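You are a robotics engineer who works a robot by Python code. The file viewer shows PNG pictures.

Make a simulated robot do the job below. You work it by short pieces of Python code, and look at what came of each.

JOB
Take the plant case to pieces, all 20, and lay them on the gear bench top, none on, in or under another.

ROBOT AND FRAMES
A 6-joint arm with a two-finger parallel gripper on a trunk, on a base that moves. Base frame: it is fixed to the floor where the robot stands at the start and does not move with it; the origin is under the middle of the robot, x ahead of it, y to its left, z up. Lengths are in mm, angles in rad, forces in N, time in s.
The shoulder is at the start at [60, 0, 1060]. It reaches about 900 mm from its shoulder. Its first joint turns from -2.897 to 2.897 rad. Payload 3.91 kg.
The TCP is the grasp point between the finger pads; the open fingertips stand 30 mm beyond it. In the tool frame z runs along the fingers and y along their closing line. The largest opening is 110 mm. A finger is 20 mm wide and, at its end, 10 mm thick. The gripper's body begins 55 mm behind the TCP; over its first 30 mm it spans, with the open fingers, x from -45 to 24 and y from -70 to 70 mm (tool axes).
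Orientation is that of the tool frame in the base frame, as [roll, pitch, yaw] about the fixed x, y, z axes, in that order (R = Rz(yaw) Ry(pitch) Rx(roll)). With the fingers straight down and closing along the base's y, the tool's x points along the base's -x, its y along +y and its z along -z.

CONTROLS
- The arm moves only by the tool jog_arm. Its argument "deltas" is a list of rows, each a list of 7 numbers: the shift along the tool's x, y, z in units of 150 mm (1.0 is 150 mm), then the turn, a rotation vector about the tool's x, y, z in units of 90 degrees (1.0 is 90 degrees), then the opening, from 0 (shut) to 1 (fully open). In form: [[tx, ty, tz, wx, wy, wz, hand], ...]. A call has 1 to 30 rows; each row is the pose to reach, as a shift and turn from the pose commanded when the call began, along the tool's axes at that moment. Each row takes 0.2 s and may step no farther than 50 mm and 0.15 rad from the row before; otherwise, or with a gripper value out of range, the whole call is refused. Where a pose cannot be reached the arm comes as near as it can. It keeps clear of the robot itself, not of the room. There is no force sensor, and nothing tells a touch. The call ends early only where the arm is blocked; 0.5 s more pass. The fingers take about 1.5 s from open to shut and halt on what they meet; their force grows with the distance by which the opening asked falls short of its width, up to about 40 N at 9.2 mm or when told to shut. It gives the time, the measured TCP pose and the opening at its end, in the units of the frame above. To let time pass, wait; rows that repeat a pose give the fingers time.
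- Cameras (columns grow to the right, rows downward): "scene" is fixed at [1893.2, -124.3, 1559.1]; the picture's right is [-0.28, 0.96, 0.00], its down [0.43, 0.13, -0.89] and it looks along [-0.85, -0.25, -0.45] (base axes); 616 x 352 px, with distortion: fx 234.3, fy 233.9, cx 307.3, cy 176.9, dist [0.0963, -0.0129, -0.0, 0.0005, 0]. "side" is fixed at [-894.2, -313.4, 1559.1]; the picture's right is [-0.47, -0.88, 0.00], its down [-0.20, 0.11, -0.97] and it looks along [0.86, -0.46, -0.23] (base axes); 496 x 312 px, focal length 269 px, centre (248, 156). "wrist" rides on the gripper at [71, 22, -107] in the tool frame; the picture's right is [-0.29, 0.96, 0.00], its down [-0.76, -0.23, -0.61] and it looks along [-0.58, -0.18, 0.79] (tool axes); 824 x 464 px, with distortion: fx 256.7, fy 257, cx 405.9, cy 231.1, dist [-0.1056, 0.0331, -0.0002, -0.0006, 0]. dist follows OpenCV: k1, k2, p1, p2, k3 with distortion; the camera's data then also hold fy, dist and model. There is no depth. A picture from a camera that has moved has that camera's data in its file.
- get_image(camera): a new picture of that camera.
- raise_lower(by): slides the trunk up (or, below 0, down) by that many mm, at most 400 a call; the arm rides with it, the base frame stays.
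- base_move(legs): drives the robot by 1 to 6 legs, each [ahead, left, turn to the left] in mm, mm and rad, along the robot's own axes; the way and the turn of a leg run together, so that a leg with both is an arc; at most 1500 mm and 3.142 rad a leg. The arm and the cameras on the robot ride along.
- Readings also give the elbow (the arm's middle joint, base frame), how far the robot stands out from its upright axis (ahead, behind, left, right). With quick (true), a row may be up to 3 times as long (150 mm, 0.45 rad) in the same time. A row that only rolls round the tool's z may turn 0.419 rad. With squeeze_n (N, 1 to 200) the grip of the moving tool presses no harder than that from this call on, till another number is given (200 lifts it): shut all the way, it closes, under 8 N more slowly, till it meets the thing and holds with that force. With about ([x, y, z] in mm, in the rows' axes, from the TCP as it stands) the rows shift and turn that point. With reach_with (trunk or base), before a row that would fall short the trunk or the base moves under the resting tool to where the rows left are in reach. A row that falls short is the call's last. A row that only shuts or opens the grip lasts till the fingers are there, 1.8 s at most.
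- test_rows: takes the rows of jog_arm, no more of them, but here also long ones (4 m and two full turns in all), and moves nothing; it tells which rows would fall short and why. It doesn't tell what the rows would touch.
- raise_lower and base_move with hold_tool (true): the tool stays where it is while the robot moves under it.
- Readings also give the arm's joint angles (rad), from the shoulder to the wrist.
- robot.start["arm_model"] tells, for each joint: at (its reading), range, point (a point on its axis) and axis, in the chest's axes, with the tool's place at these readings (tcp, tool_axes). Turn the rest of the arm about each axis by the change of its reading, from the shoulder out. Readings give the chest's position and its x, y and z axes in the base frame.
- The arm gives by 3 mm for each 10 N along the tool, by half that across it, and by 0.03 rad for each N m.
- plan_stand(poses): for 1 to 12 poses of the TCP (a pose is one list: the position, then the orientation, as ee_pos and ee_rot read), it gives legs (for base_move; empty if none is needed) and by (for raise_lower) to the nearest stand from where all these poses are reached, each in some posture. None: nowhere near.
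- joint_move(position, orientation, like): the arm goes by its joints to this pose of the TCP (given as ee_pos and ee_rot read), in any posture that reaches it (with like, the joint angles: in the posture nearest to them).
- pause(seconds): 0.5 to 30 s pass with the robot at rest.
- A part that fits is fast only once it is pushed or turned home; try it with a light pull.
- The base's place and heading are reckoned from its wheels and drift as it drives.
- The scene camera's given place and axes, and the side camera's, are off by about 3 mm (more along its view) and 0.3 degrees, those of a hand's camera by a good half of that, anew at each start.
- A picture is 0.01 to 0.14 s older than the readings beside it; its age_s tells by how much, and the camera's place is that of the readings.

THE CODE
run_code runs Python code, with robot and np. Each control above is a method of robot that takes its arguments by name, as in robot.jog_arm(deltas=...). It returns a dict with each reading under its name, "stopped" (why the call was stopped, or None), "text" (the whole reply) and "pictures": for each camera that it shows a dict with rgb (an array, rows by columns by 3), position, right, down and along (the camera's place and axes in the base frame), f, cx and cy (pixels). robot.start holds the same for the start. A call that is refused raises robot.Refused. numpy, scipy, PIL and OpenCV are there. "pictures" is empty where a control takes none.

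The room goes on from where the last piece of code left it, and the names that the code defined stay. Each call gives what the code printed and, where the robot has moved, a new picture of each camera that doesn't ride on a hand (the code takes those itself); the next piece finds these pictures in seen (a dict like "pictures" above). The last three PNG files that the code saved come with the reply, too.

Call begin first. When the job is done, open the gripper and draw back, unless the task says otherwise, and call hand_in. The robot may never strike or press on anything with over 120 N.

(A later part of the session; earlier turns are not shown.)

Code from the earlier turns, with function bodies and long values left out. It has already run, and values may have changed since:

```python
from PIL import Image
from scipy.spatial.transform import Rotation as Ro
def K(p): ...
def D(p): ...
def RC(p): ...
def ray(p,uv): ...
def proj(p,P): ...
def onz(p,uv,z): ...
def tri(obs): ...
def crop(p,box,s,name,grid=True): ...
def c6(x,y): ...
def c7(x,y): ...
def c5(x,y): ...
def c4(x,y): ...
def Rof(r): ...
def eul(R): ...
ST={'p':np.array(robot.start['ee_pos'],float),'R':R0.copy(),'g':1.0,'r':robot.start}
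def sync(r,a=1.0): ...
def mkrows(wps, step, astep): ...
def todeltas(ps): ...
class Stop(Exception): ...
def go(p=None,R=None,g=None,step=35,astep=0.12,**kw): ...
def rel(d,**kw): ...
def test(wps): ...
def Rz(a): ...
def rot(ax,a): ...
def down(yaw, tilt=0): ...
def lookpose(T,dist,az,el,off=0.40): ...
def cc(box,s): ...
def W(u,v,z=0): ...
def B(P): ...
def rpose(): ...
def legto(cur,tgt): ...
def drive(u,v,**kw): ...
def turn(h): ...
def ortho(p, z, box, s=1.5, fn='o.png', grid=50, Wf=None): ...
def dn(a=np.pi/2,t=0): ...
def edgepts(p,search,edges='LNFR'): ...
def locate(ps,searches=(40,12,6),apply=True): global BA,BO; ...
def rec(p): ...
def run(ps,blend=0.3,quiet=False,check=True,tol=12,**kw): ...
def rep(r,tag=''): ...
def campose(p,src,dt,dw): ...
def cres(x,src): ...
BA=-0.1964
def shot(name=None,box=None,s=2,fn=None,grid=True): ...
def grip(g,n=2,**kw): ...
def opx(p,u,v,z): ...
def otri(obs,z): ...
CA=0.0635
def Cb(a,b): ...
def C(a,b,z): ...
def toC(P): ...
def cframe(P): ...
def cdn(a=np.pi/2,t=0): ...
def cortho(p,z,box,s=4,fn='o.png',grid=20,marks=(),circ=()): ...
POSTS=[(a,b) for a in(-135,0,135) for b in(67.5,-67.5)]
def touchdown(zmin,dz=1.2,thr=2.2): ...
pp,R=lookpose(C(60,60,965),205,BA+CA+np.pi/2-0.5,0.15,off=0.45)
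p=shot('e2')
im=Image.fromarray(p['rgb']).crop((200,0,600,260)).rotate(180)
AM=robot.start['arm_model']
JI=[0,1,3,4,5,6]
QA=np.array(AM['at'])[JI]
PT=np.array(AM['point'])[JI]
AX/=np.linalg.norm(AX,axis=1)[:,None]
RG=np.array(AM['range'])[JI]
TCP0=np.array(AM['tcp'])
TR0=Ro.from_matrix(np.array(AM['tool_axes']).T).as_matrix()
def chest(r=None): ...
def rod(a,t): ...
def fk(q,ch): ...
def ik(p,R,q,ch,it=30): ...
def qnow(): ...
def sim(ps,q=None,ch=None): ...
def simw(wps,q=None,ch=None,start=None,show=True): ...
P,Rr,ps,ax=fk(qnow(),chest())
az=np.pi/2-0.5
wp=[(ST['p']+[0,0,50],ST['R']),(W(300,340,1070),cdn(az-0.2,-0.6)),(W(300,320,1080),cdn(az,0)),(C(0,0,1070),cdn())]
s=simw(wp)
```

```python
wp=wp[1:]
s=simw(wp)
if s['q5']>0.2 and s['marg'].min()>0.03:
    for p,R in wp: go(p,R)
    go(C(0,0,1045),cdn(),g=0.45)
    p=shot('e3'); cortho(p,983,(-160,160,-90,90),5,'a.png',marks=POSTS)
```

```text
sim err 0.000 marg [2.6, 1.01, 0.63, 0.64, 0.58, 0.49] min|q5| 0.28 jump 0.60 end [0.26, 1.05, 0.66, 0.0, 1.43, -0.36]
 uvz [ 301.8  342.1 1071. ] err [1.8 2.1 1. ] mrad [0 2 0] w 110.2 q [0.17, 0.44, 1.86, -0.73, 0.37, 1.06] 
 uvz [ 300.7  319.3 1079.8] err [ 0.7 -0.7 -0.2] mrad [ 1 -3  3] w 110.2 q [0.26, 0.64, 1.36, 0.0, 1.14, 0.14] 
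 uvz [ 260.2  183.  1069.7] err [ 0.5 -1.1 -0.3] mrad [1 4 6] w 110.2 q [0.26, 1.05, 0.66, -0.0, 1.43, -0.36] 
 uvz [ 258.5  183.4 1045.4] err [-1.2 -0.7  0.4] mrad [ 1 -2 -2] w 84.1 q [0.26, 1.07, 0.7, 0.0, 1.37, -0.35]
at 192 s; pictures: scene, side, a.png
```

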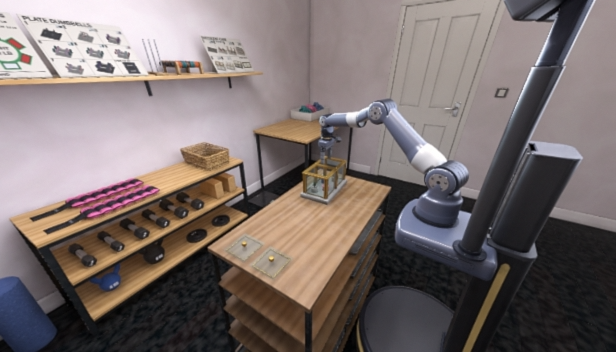

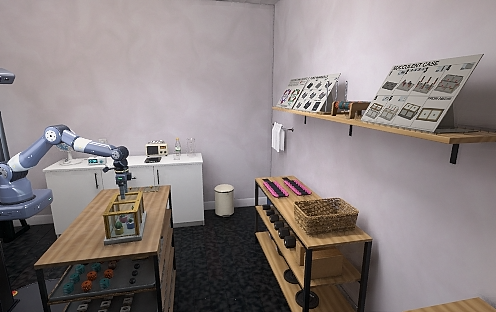

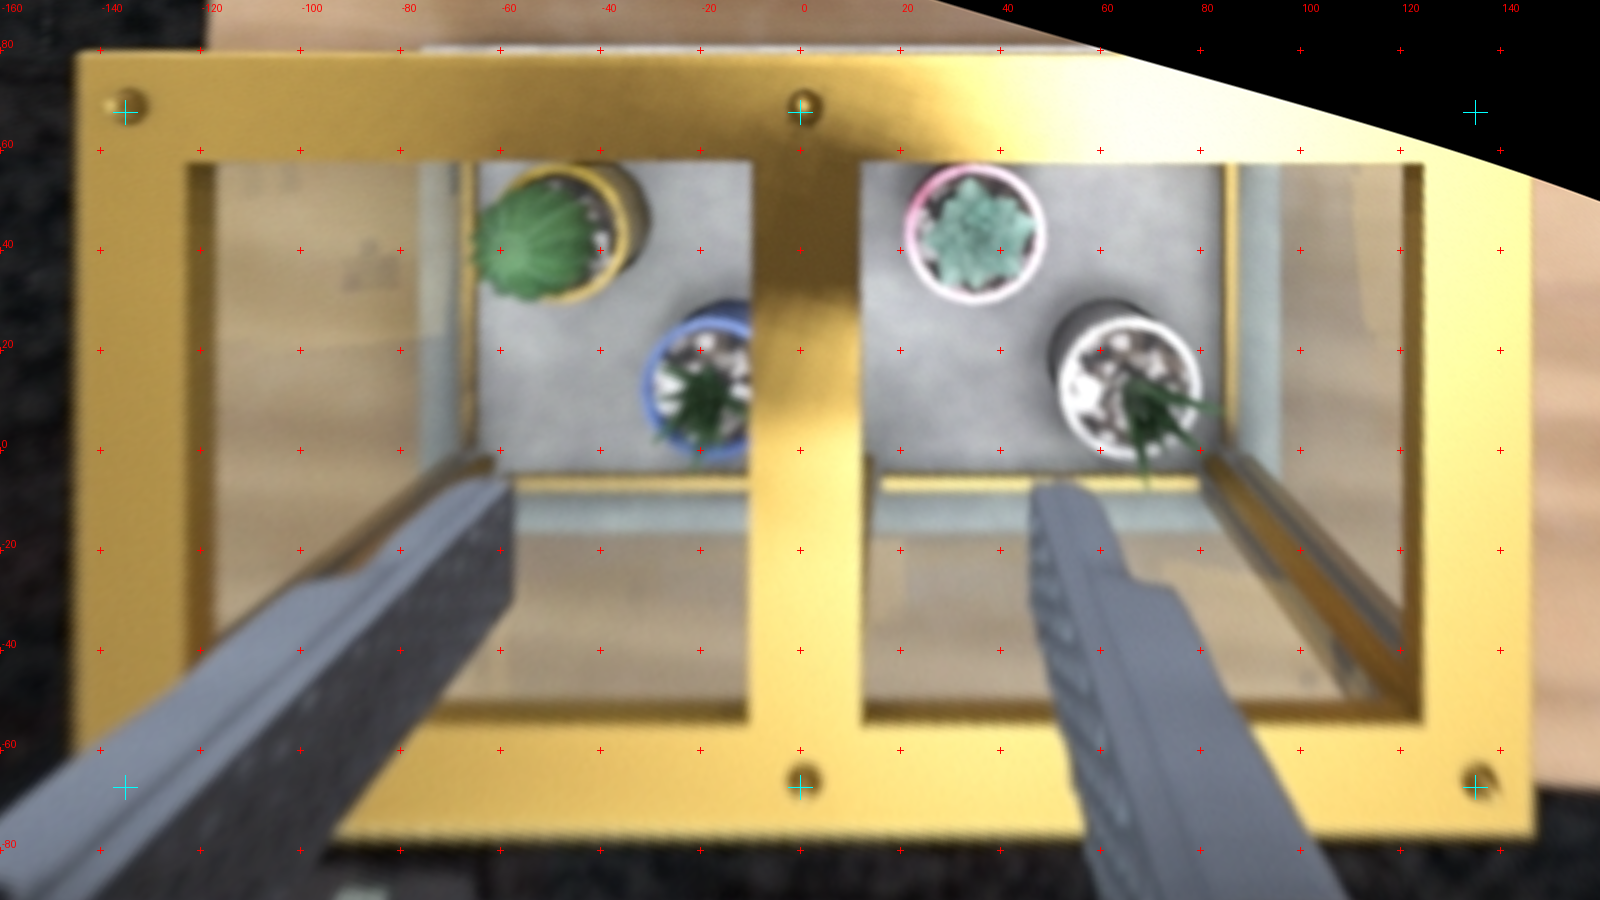

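```python
CU=Cb(1.0,1.3)
go(C(0,0,1025)); grip(0.4,1); go(C(0,0,1004.5),step=10)
r=grip(0,3,squeeze_n=200,blend=0)
for dz in(1.5,1.5,2,2,2):
    r=rel([0,0,dz],blend=0,step=5)
    if r['ee_pos'][2]-ST['p'][2]<-7: break
p=shot('e4',fn='a.png');
```

```text
uvz [ 261.4  184.4 1026.3] err [ 0.9 -1.1  1.3] mrad [-5 -7 -6] w 50.2 q [0.26, 1.09, 0.73, 0.01, 1.33, -0.35] 
 uvz [ 261.3  184.5 1026.7] err [ 0.5 -0.6  1.3] mrad [-1 -5 -4] w 45.0 q [0.26, 1.09, 0.73, 0.01, 1.33, -0.35] 
 uvz [ 259.8  186.  1003.7] err [-0.8  0.6 -0.8] mrad [-1  2  1] w 44.2 q [0.26, 1.11, 0.75, 0.0, 1.28, -0.35] 
 uvz [ 259.8  186.1 1003.6] err [-0.6  0.5 -0.7] mrad [0 2 1] w 21.6 q [0.26, 1.11, 0.75, 0.0, 1.28, -0.35] 
 uvz [ 260.9  186.7 1002.9] err [ 0.5  1.1 -2.9] mrad [0 2 1] w 21.6 q [0.26, 1.1, 0.76, 0.0, 1.28, -0.35] 
 uvz [ 260.7  184.9 1005.2] err [ 0.4 -0.7 -2.1] mrad [0 2 1] w 21.6 q [0.26, 1.1, 0.75, 0.0, 1.28, -0.35] 
 uvz [ 261.3  185.9 1007.2] err [ 1.   0.3 -2.1] mrad [0 2 1] w 21.6 q [0.26, 1.1, 0.75, 0.0, 1.29, -0.35] 
 uvz [ 261.   185.7 1008.4] err [ 0.6  0.1 -2.9] mrad [0 2 1] w 21.6 q [0.26, 1.1, 0.75, 0.0, 1.29, -0.35] 
 uvz [ 261.2  186.2 1011.6] err [ 0.8  0.7 -1.7] mrad [0 2 1] w 21.6 q [0.26, 1.09, 0.75, 0.0, 1.29, -0.35]
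at 200 s; pictures: scene, side, a.png
```

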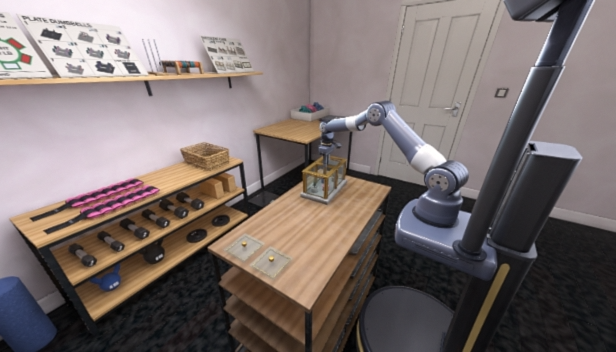

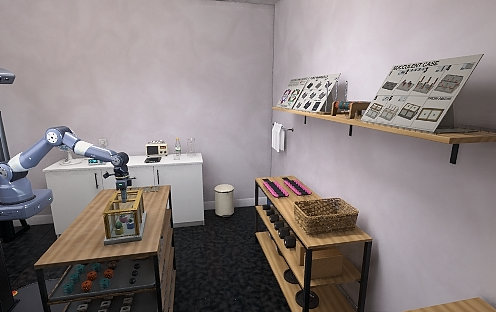

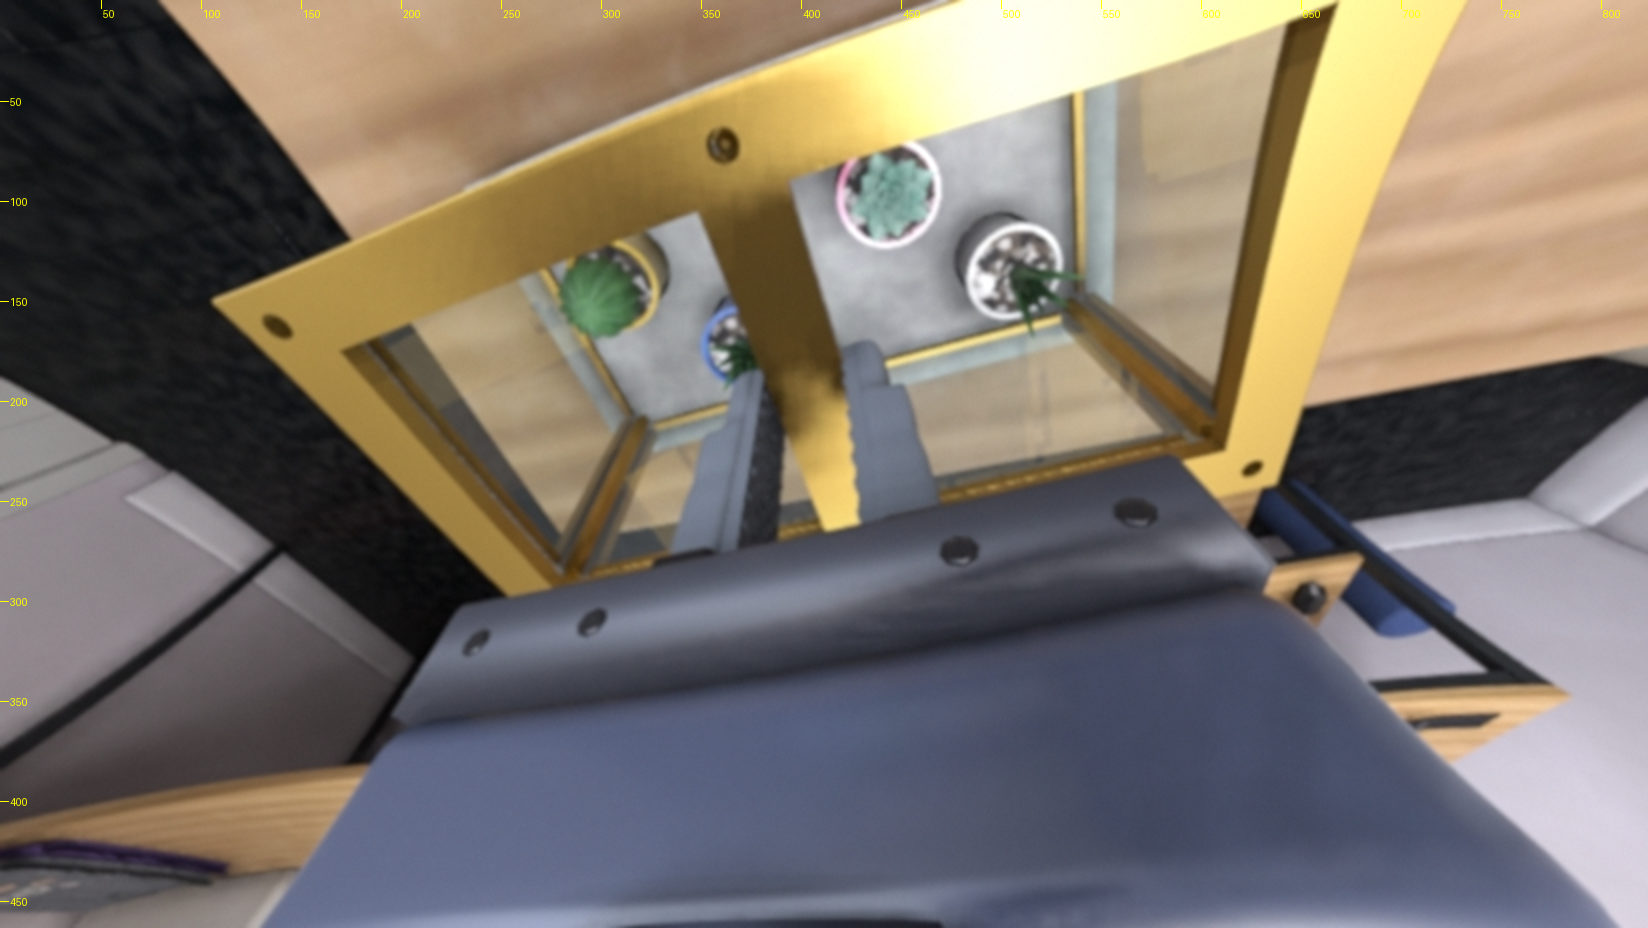

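```python
rel([0,0,10],blend=0,step=3); rel([0,0,50],blend=0,step=12)
p=shot('e5',fn='a.png')
wp=[(W(560,280,1070),dn(np.pi/2+0.0)),(W(700,230,1040),dn(np.pi)),(W(718,208,900),dn(np.pi))]
simw(wp);
```

```text
uvz [ 261.7  185.  1023.6] err [ 1.4 -0.6  0.3] mrad [0 2 1] w 21.6 q [0.26, 1.08, 0.74, 0.0, 1.31, -0.35] 
 uvz [ 261.2  185.4 1072.7] err [ 0.9 -0.1 -0.6] mrad [0 2 1] w 21.6 q [0.26, 1.03, 0.69, 0.0, 1.42, -0.35] 
sim err 0.000 marg [2.39, 0.75, 0.64, 2.86, 0.64, 1.87] min|q5| 1.16 jump 0.12 end [-0.48, 1.31, 0.68, -0.0, 1.16, -1.12]
at 203 s; pictures: scene, side, a.png
```

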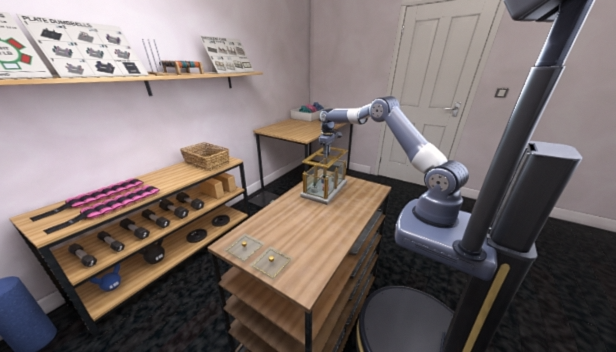

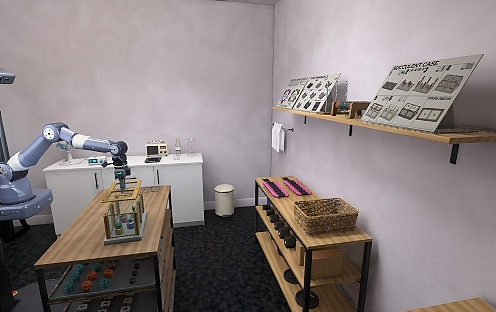

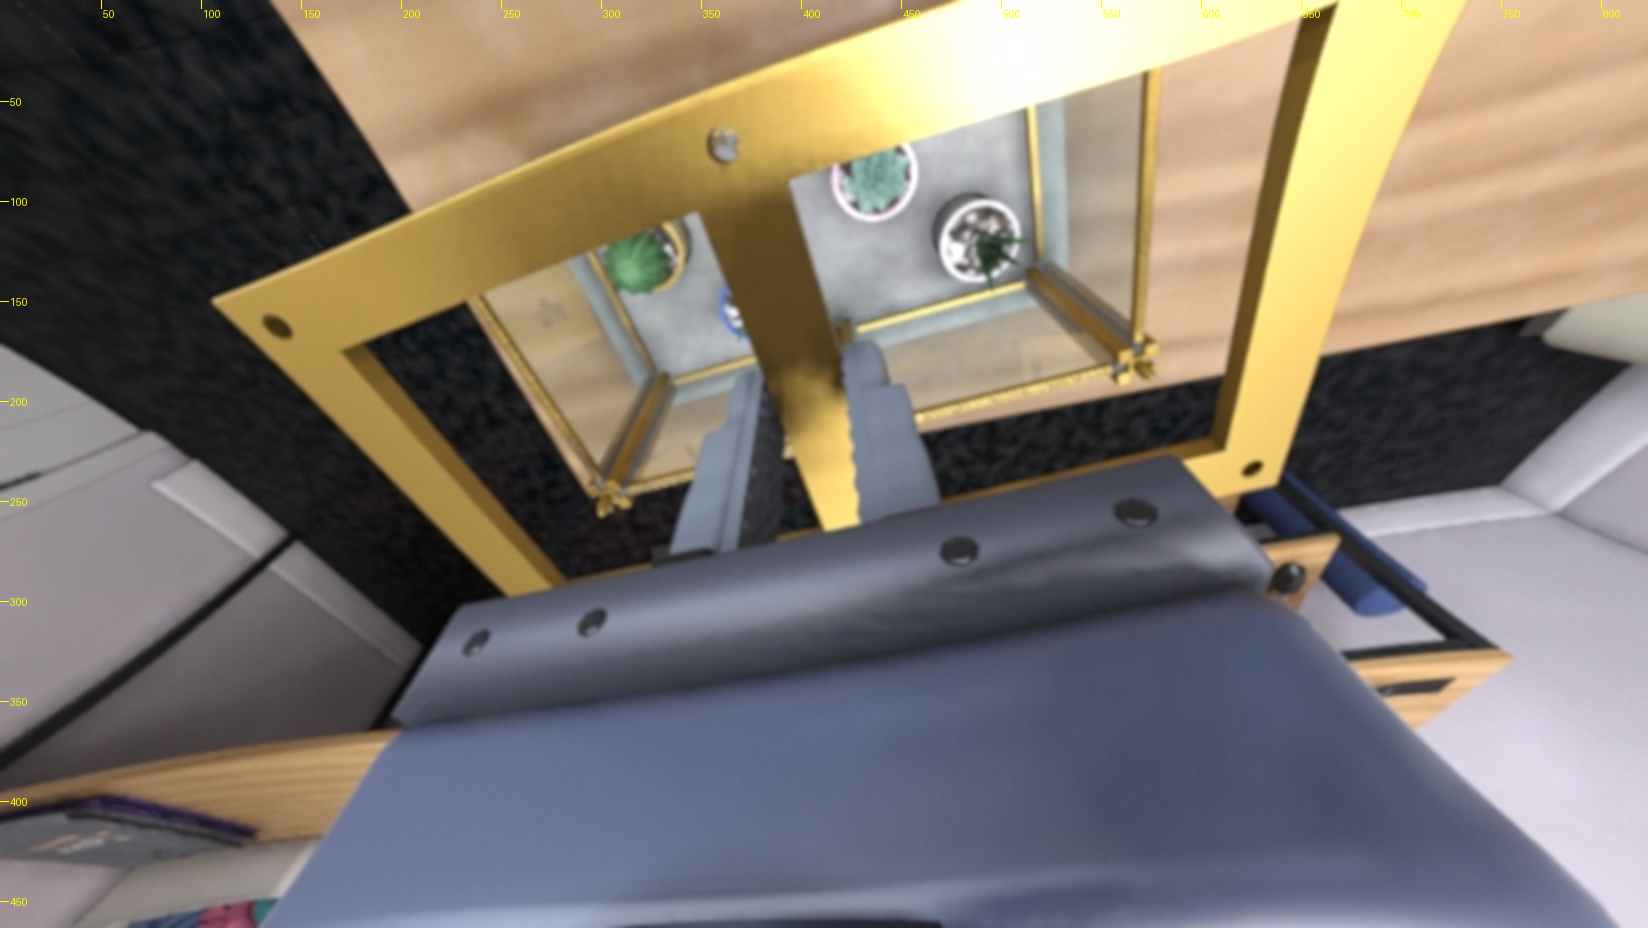

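```python
for p,R in wp: go(p,R,step=25,astep=0.08)
go(W(720,205,875),step=15); p=shot('e6',fn='a.png')
go(W(720,205,855),step=8)
if touchdown(843):
    grip(0.4,2); rel([0,0,60],step=25); go(W(560,400,1150),dn(np.pi/2+0.2,0.1))
shot('e7',fn='b.png');
```

```text
uvz [ 560.7  280.1 1067.7] err [ 0.7  0.1 -2.3] mrad [ 3  4 -2] w 21.6 q [-0.26, 0.74, 1.24, -0.0, 1.17, 0.24] 
 uvz [ 700.2  230.  1039.7] err [ 0.2 -0.  -0.3] mrad [-1  6 -3] w 21.6 q [-0.47, 1.02, 0.8, -0.0, 1.31, -1.13] 
 uvz [718.3 208.5 898.7] err [ 0.3  0.5 -1.3] mrad [-5  2  6] w 21.6 q [-0.48, 1.31, 0.68, -0.0, 1.15, -1.13] 
 uvz [720.1 206.4 874.3] err [ 0.1  1.4 -0.7] mrad [-3  1  5] w 21.6 q [-0.48, 1.36, 0.64, -0.0, 1.13, -1.13] 
 uvz [721.7 204.7 854.2] err [ 1.7 -0.3 -0.8] mrad [-2  1  3] w 21.6 q [-0.48, 1.4, 0.62, -0.0, 1.12, -1.13] 
touch [(853.6, -0.4), (852.4, -0.6), (851.2, 0.4), (850.0, -0.2), (848.8, 1.0), (847.6, 2.1), (846.4, 3.3)]
 uvz [721.2 204.4 850. ] err [ 0.7 -0.6  1.3] mrad [4 1 1] w 43.7 q [-0.48, 1.42, 0.6, -0.0, 1.12, -1.13] 
 uvz [721.3 206.1 907.8] err [ 0.6  1.3 -1.3] mrad [3 2 1] w 43.9 q [-0.48, 1.31, 0.64, -0.0, 1.19, -1.13] 
 uvz [ 559.9  400.5 1150.1] err [-0.1  0.5  0.1] mrad [ 0 -4  0] w 43.9 q [-0.32, 0.4, 1.5, 0.01, 1.34, 0.09]
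at 223 s; pictures: scene, side, a.png, b.png
```

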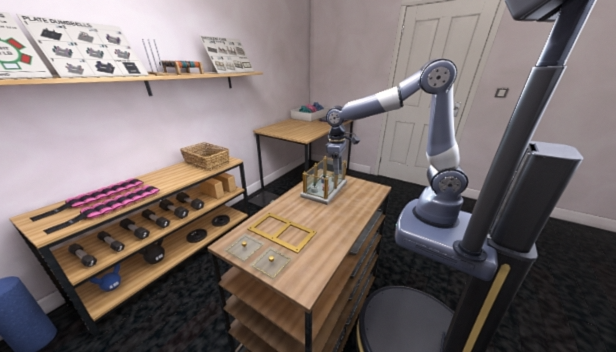

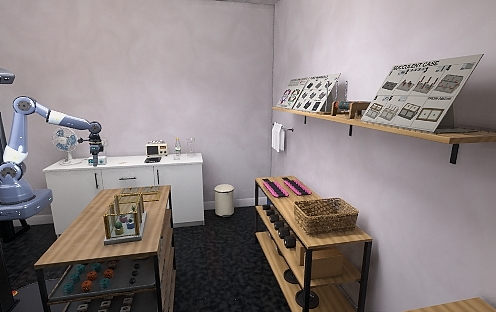

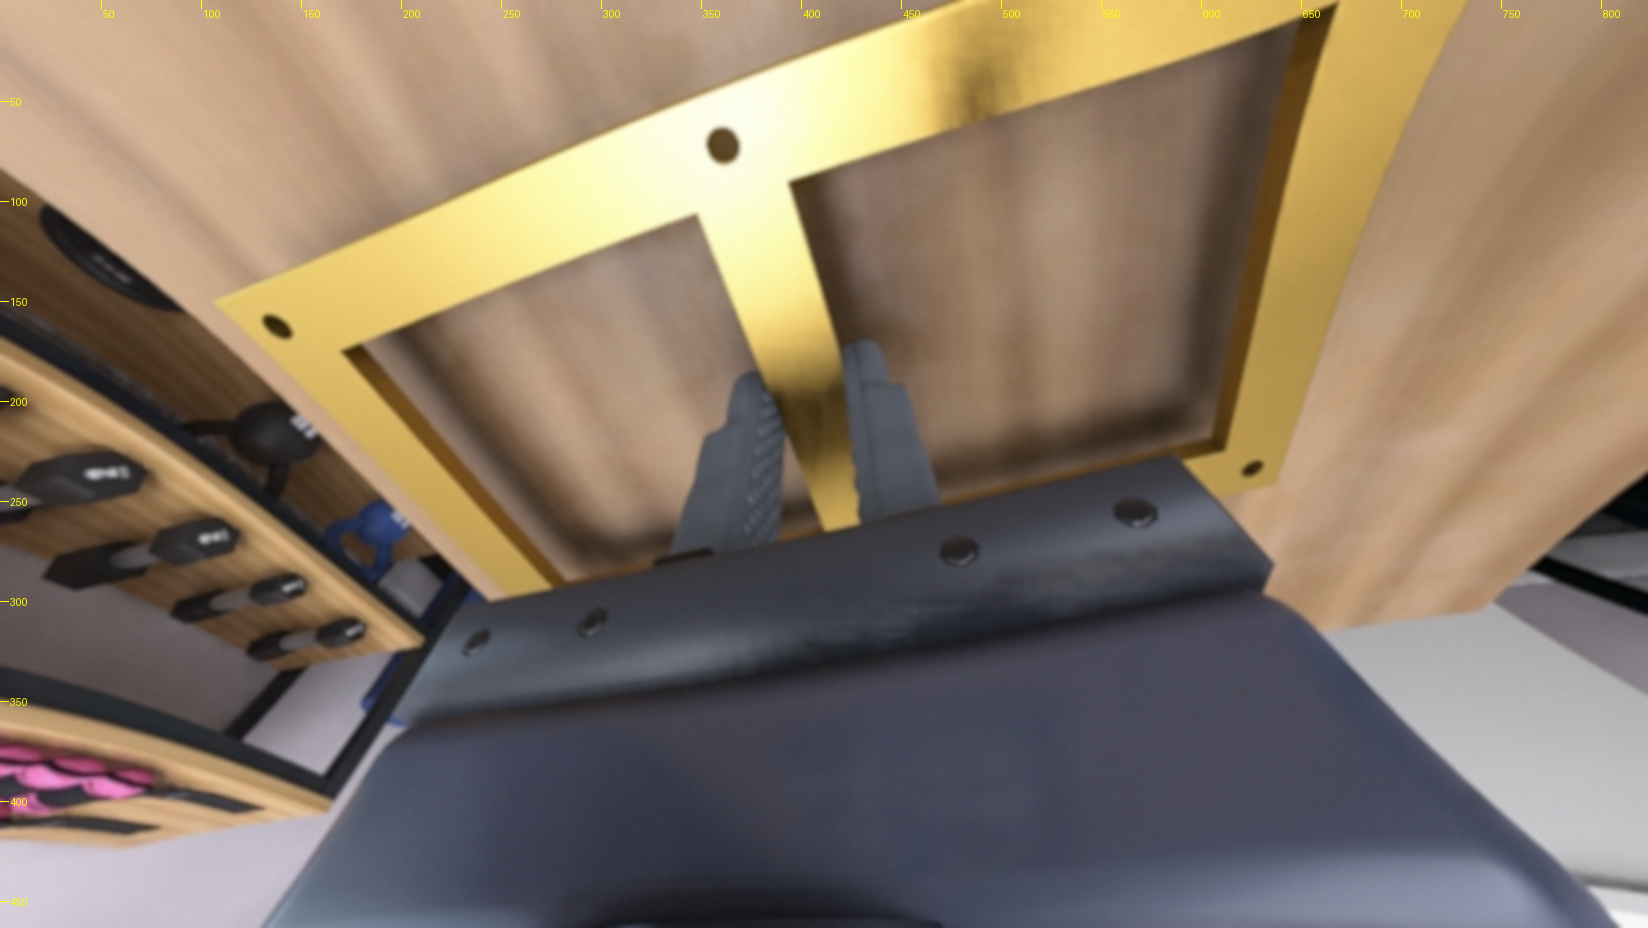

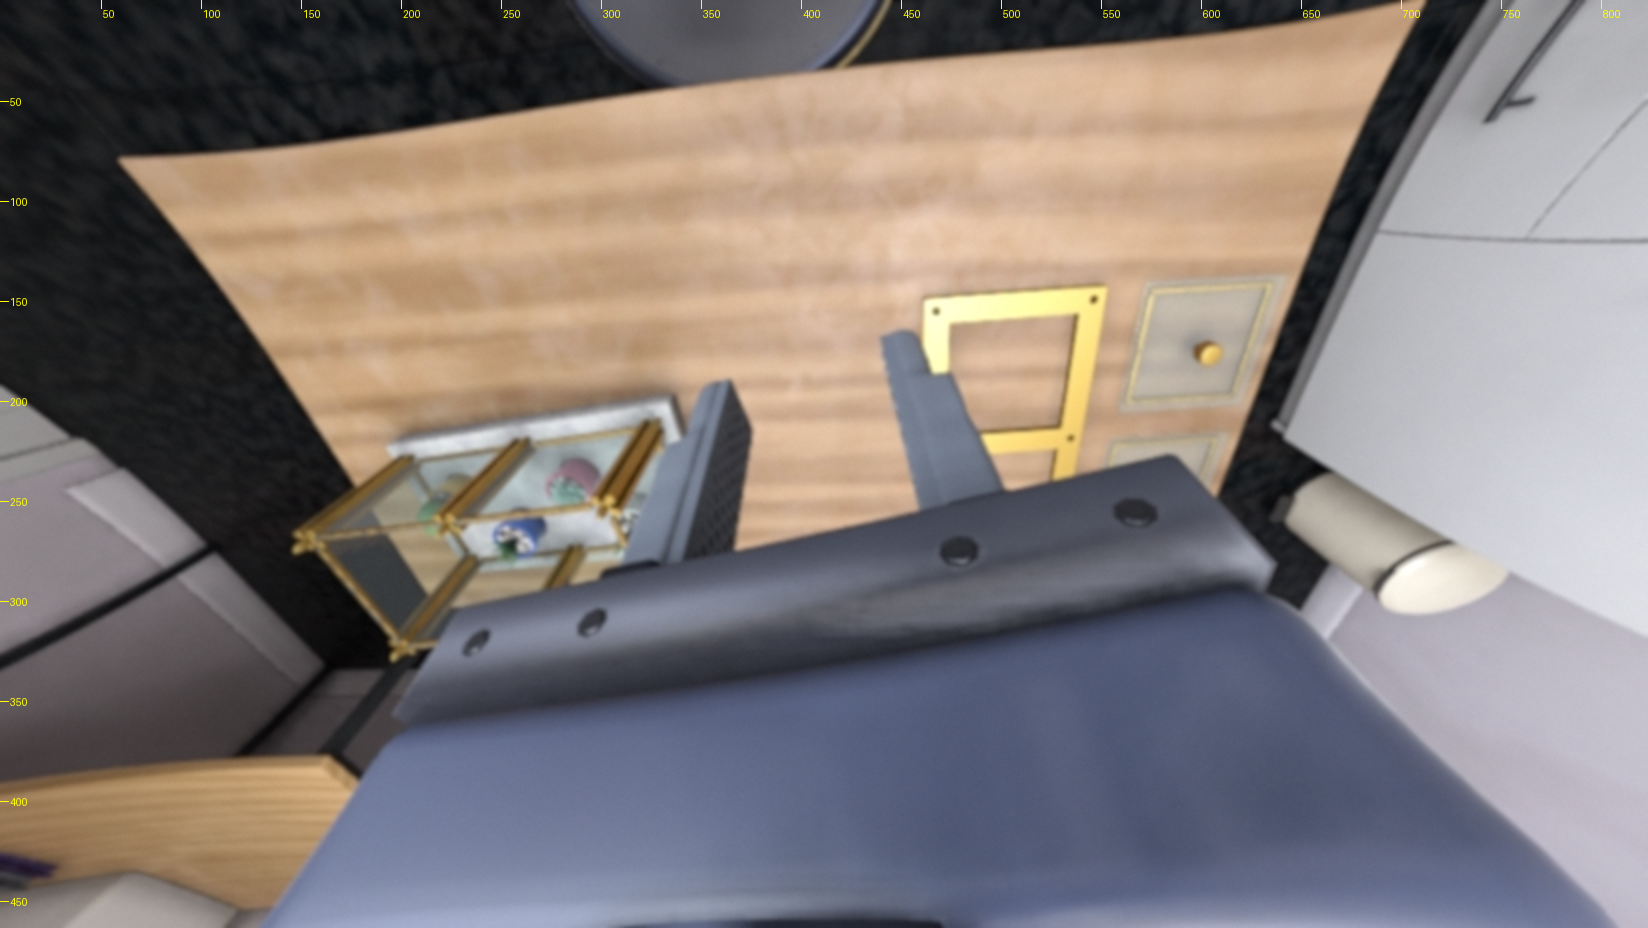

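```python
ch=chest()
for q3 in(0.035,0.1,0.2,0.3,0.4,0.5):
    P,Rr,ps,ax=fk(np.array([0,1.0,q3,0,1,0]),ch); print(q3,round(np.linalg.norm(ps[4]-ps[1]),1),end='; ')
go(C(67.5,20,1060),cdn(),g=1.0); p=shot('f1'); cortho(p,975,(-160,160,-90,90),5,'a.png',marks=POSTS)
go(C(20,0,1060),cdn(0.0)); p=shot('f2'); cortho(p,975,(-160,160,-90,90),5,'b.png',marks=POSTS);
```

```text
0.035 698.9; 0.1 696.2; 0.2 690.6; 0.3 683.2; 0.4 674.2; 0.5 663.4;  uvz [ 326.8  210.2 1059.1] err [ 0.1  0.5 -0.9] mrad [-2 -1 -1] w 109.9 q [0.17, 0.92, 0.93, 0.0, 1.28, -0.26] 
 uvz [ 280.   187.7 1058.7] err [-0.5  1.  -1.3] mrad [3 0 0] w 109.9 q [0.23, 1.03, 0.74, 0.0, 1.38, 1.25]
at 230 s; pictures: scene, side, a.png, b.png
```

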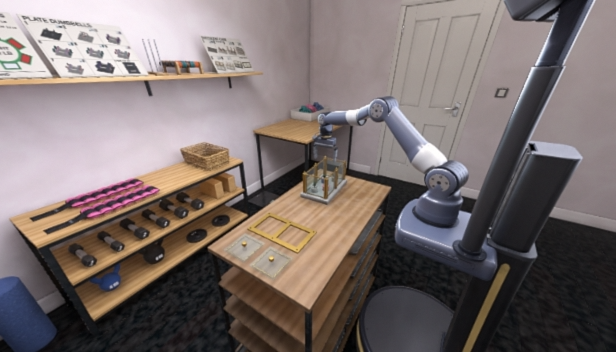

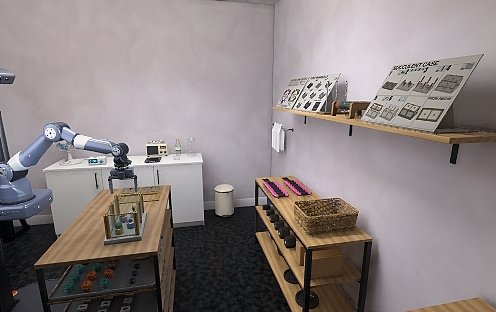

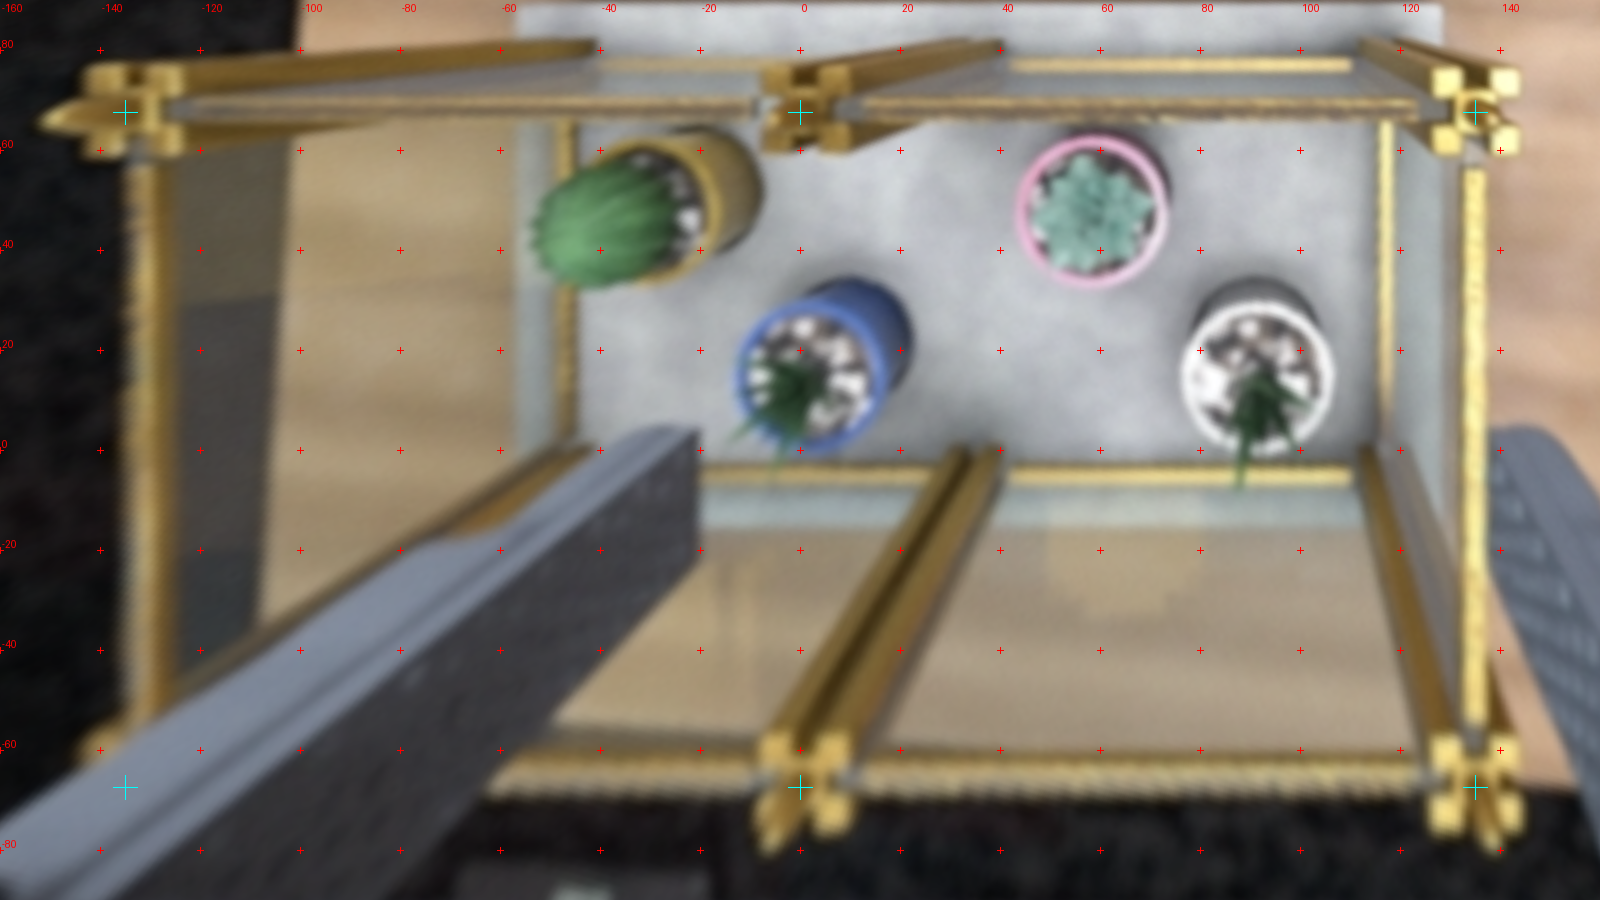

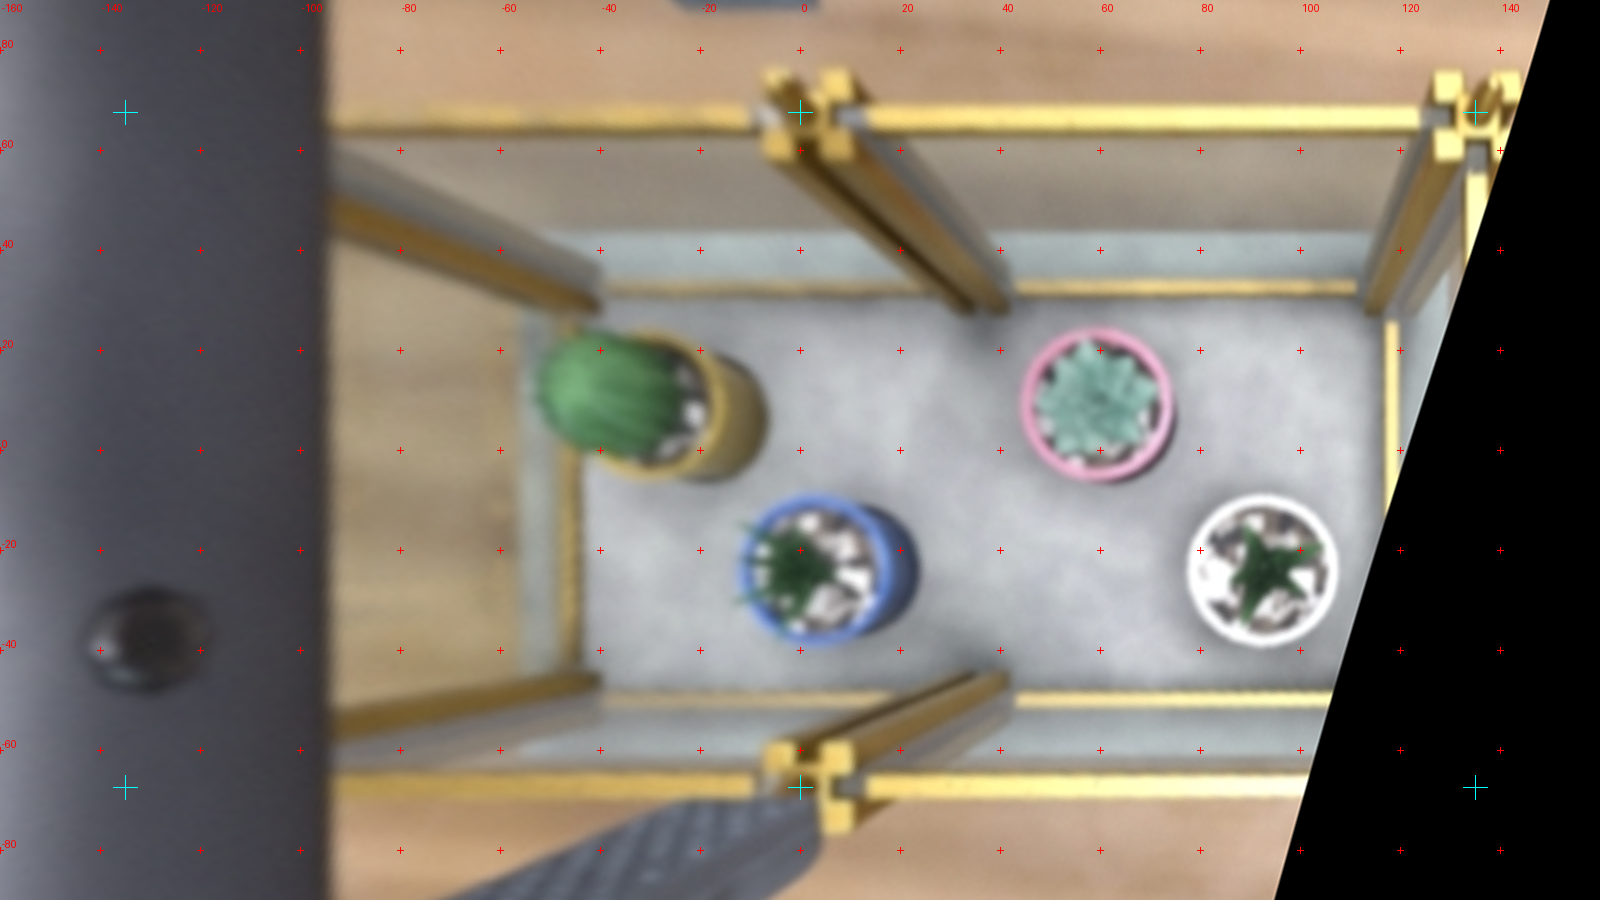

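```python
def flat(t=np.pi/2,az=0.0): return Rz(BA)@rot([1,0,0],-t)@Rz(-BA)@dn(az)
print(np.round(Rz(-BA)@flat(),2))
def laypath(u):
    return [(W(u,520,1120),dn(0)),(W(u,560,1030),flat(0.8)),(W(u,556,920),flat()),(W(u,556,822),flat())]
u0=B(np.r_[rpose()[:2],0])[0,0]
for du in(450,290,240,-240,-300,-400):
    wp=[(C(67.5,67.5,1120),cdn(0)),(W(u0+du/2,400,1150),dn(0))]+laypath(u0+du)
    print(du); simw(wp); test(wp)
```

```text
[[ 1. -0.  0.]
 [ 0. -0. -1.]
 [ 0.  1. -0.]]
450
sim err 0.000 marg [1.32, 0.42, 0.84, 1.24, 0.45, -1.37] min|q5| 0.93 jump 0.19 end [-1.54, 1.64, 1.15, -1.62, 1.55, 4.37]
would fall short: row 8, 9, 10, 11 (row 8: joint 6 at its end (1 is at the shoulder); short by 51.0 mm and 0.401 rad; another posture of the arm reaches the last pose; with reach_with the robot looks for a place from which the rows are in reach)
290
sim err 0.000 marg [1.35, 0.42, 0.55, 1.2, 0.42, -1.84] min|q5| 0.71 jump 0.29 end [-1.51, 1.64, 1.64, -1.65, 1.58, 4.84]
would fall short: row 7, 8, 9, 10 (row 7: joint 6 at its end (1 is at the shoulder); short by 47.0 mm and 0.384 rad; another posture of the arm reaches the last pose; with reach_with the robot looks for a place from which the rows are in reach)
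240
sim err 0.000 marg [1.37, 0.38, 0.4, 1.13, 0.41, -2.0] min|q5| 0.64 jump 0.34 end [-1.5, 1.68, 1.75, -1.67, 1.6, 5.0]
would fall short: row 7, 8, 9, 10 (row 7: joint 6 at its end (1 is at the shoulder); short by 45.0 mm and 0.349 rad; another posture of the arm reaches the last pose; with reach_with the robot looks for a place from which the rows are in reach)
-240
sim err 0.000 marg [1.42, 0.38, 0.4, 1.13, 0.41, 1.15] min|q5| 0.64 jump 0.34 end [1.44, 1.68, 1.75, 1.67, 1.6, -1.86]
every row is in reach
-300
sim err 0.000 marg [1.4, 0.43, 0.58, 1.21, 0.43, 1.33] min|q5| 0.72 jump 0.28 end [1.46, 1.63, 1.61, 1.65, 1.58, -1.67]
every row is in reach
-400
sim err 0.000 marg [1.38, 0.44, 0.84, 1.23, 0.45, 1.63] min|q5| 0.85 jump 0.21 end [1.48, 1.62, 1.33, 1.63, 1.56, -1.38]
every row is in reach
at 230 s; pictures: scene, side
```

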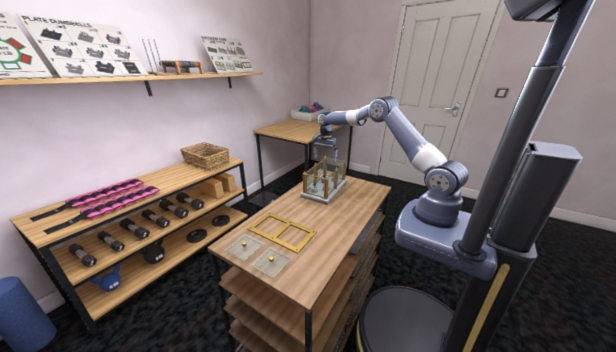

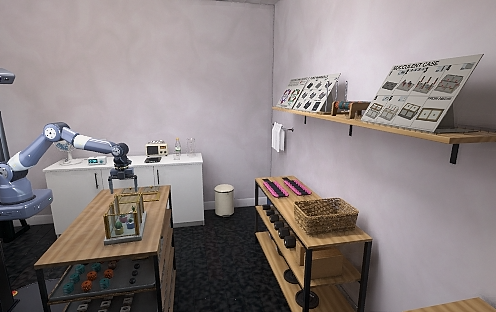

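```python
go(C(135,0,1040),cdn(),g=0.27); go(C(135,0,1020)); 
p=shot('g1',box=(250,20,570,280),s=4,fn='b.png'); cortho(p,974,(85,185,-85,85),6,'a.png',marks=POSTS+[(135,0),(135,30)]);
```

```text
uvz [ 395.4  193.5 1040.4] err [ 0.2 -0.4  0.4] mrad [ 3  2 -6] w 29.6 q [0.05, 0.97, 0.91, 0.0, 1.26, -0.14] 
 uvz [ 394.5  194.1 1020. ] err [-0.8  0.1  0. ] mrad [ 2  1 -4] w 29.6 q [0.05, 0.99, 0.93, 0.0, 1.22, -0.14]
at 233 s; pictures: scene, side, b.png, a.png
```

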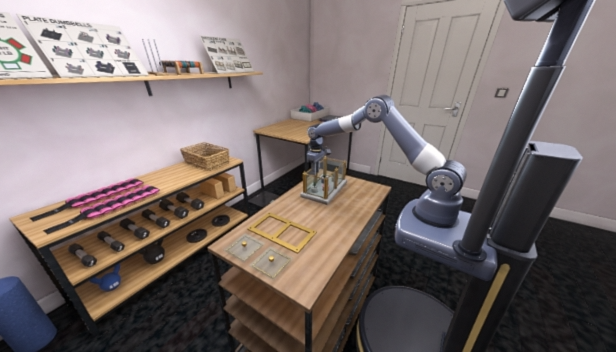

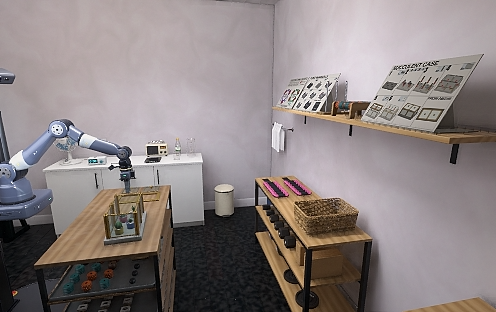

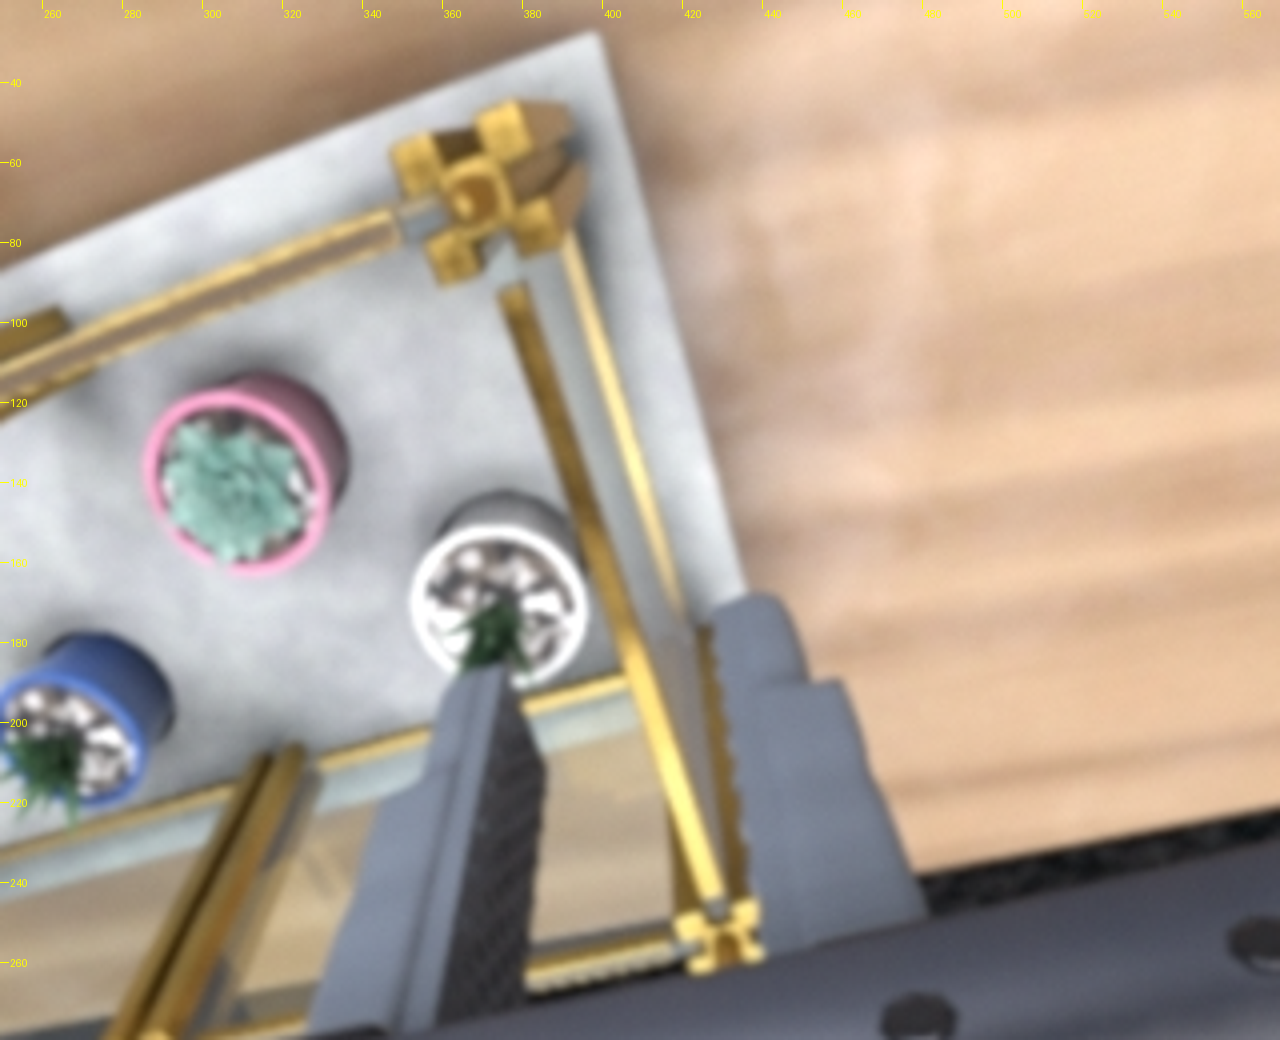

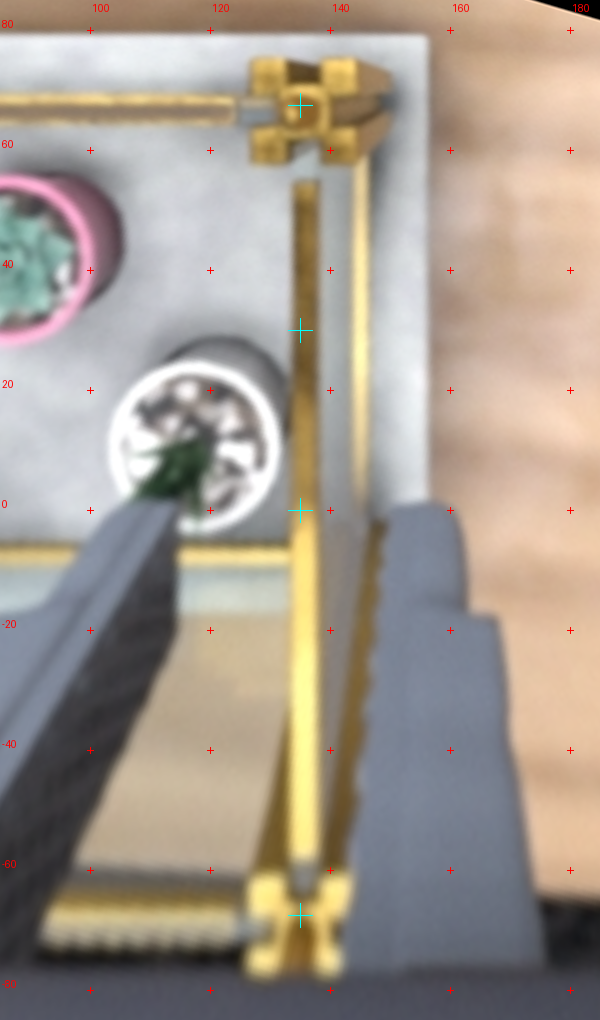

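```python
go(C(135.8,-0.5,1020)); go(C(135.8,-0.5,982),step=12)
r=grip(0,3,squeeze_n=25,blend=0)
def pull(steps,lim=-6):
    for dz in steps:
        r=rel([0,0,dz],blend=0,step=8)
        if r['ee_pos'][2]-ST['p'][2]<lim: print('RESISTS'); return False
    return True
ok=pull([2,2,3,5,8])
p=shot('g2',fn='a.png');
```

```text
uvz [ 395.4  193.5 1018.9] err [-0.7  0.  -1.1] mrad [ 3  1 -3] w 29.6 q [0.05, 0.99, 0.93, 0.0, 1.22, -0.13] 
 uvz [395.3 192.8 982.5] err [-0.8 -0.7  0.5] mrad [ 2  1 -2] w 29.6 q [0.05, 1.04, 0.95, 0.0, 1.15, -0.13] 
 uvz [396.5 192.6 982.5] err [ 0.7 -0.7  0.4] mrad [-3 -3  1] w 3.1 q [0.05, 1.04, 0.95, 0.0, 1.15, -0.14] 
 uvz [395.3 192.7 983.5] err [-0.6 -0.6 -0.6] mrad [-3 -3  1] w 3.1 q [0.05, 1.04, 0.95, 0.0, 1.15, -0.14] 
 uvz [396.8 193.3 986.3] err [ 1.  -0.   0.1] mrad [-3 -3  1] w 3.1 q [0.05, 1.04, 0.94, 0.0, 1.16, -0.14] 
 uvz [396.  194.2 988.9] err [ 0.2  0.9 -0.2] mrad [-3 -3  1] w 3.1 q [0.05, 1.03, 0.95, 0.0, 1.16, -0.14] 
 uvz [395.8 194.4 994.1] err [-0.1  1.1 -0. ] mrad [-3 -3  1] w 3.1 q [0.05, 1.03, 0.94, 0.0, 1.17, -0.14] 
 uvz [ 397.   193.1 1003.2] err [ 1.1 -0.2  1.1] mrad [-3 -2  1] w 3.1 q [0.04, 1.01, 0.94, 0.0, 1.19, -0.14]
at 240 s; pictures: scene, side, a.png
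```

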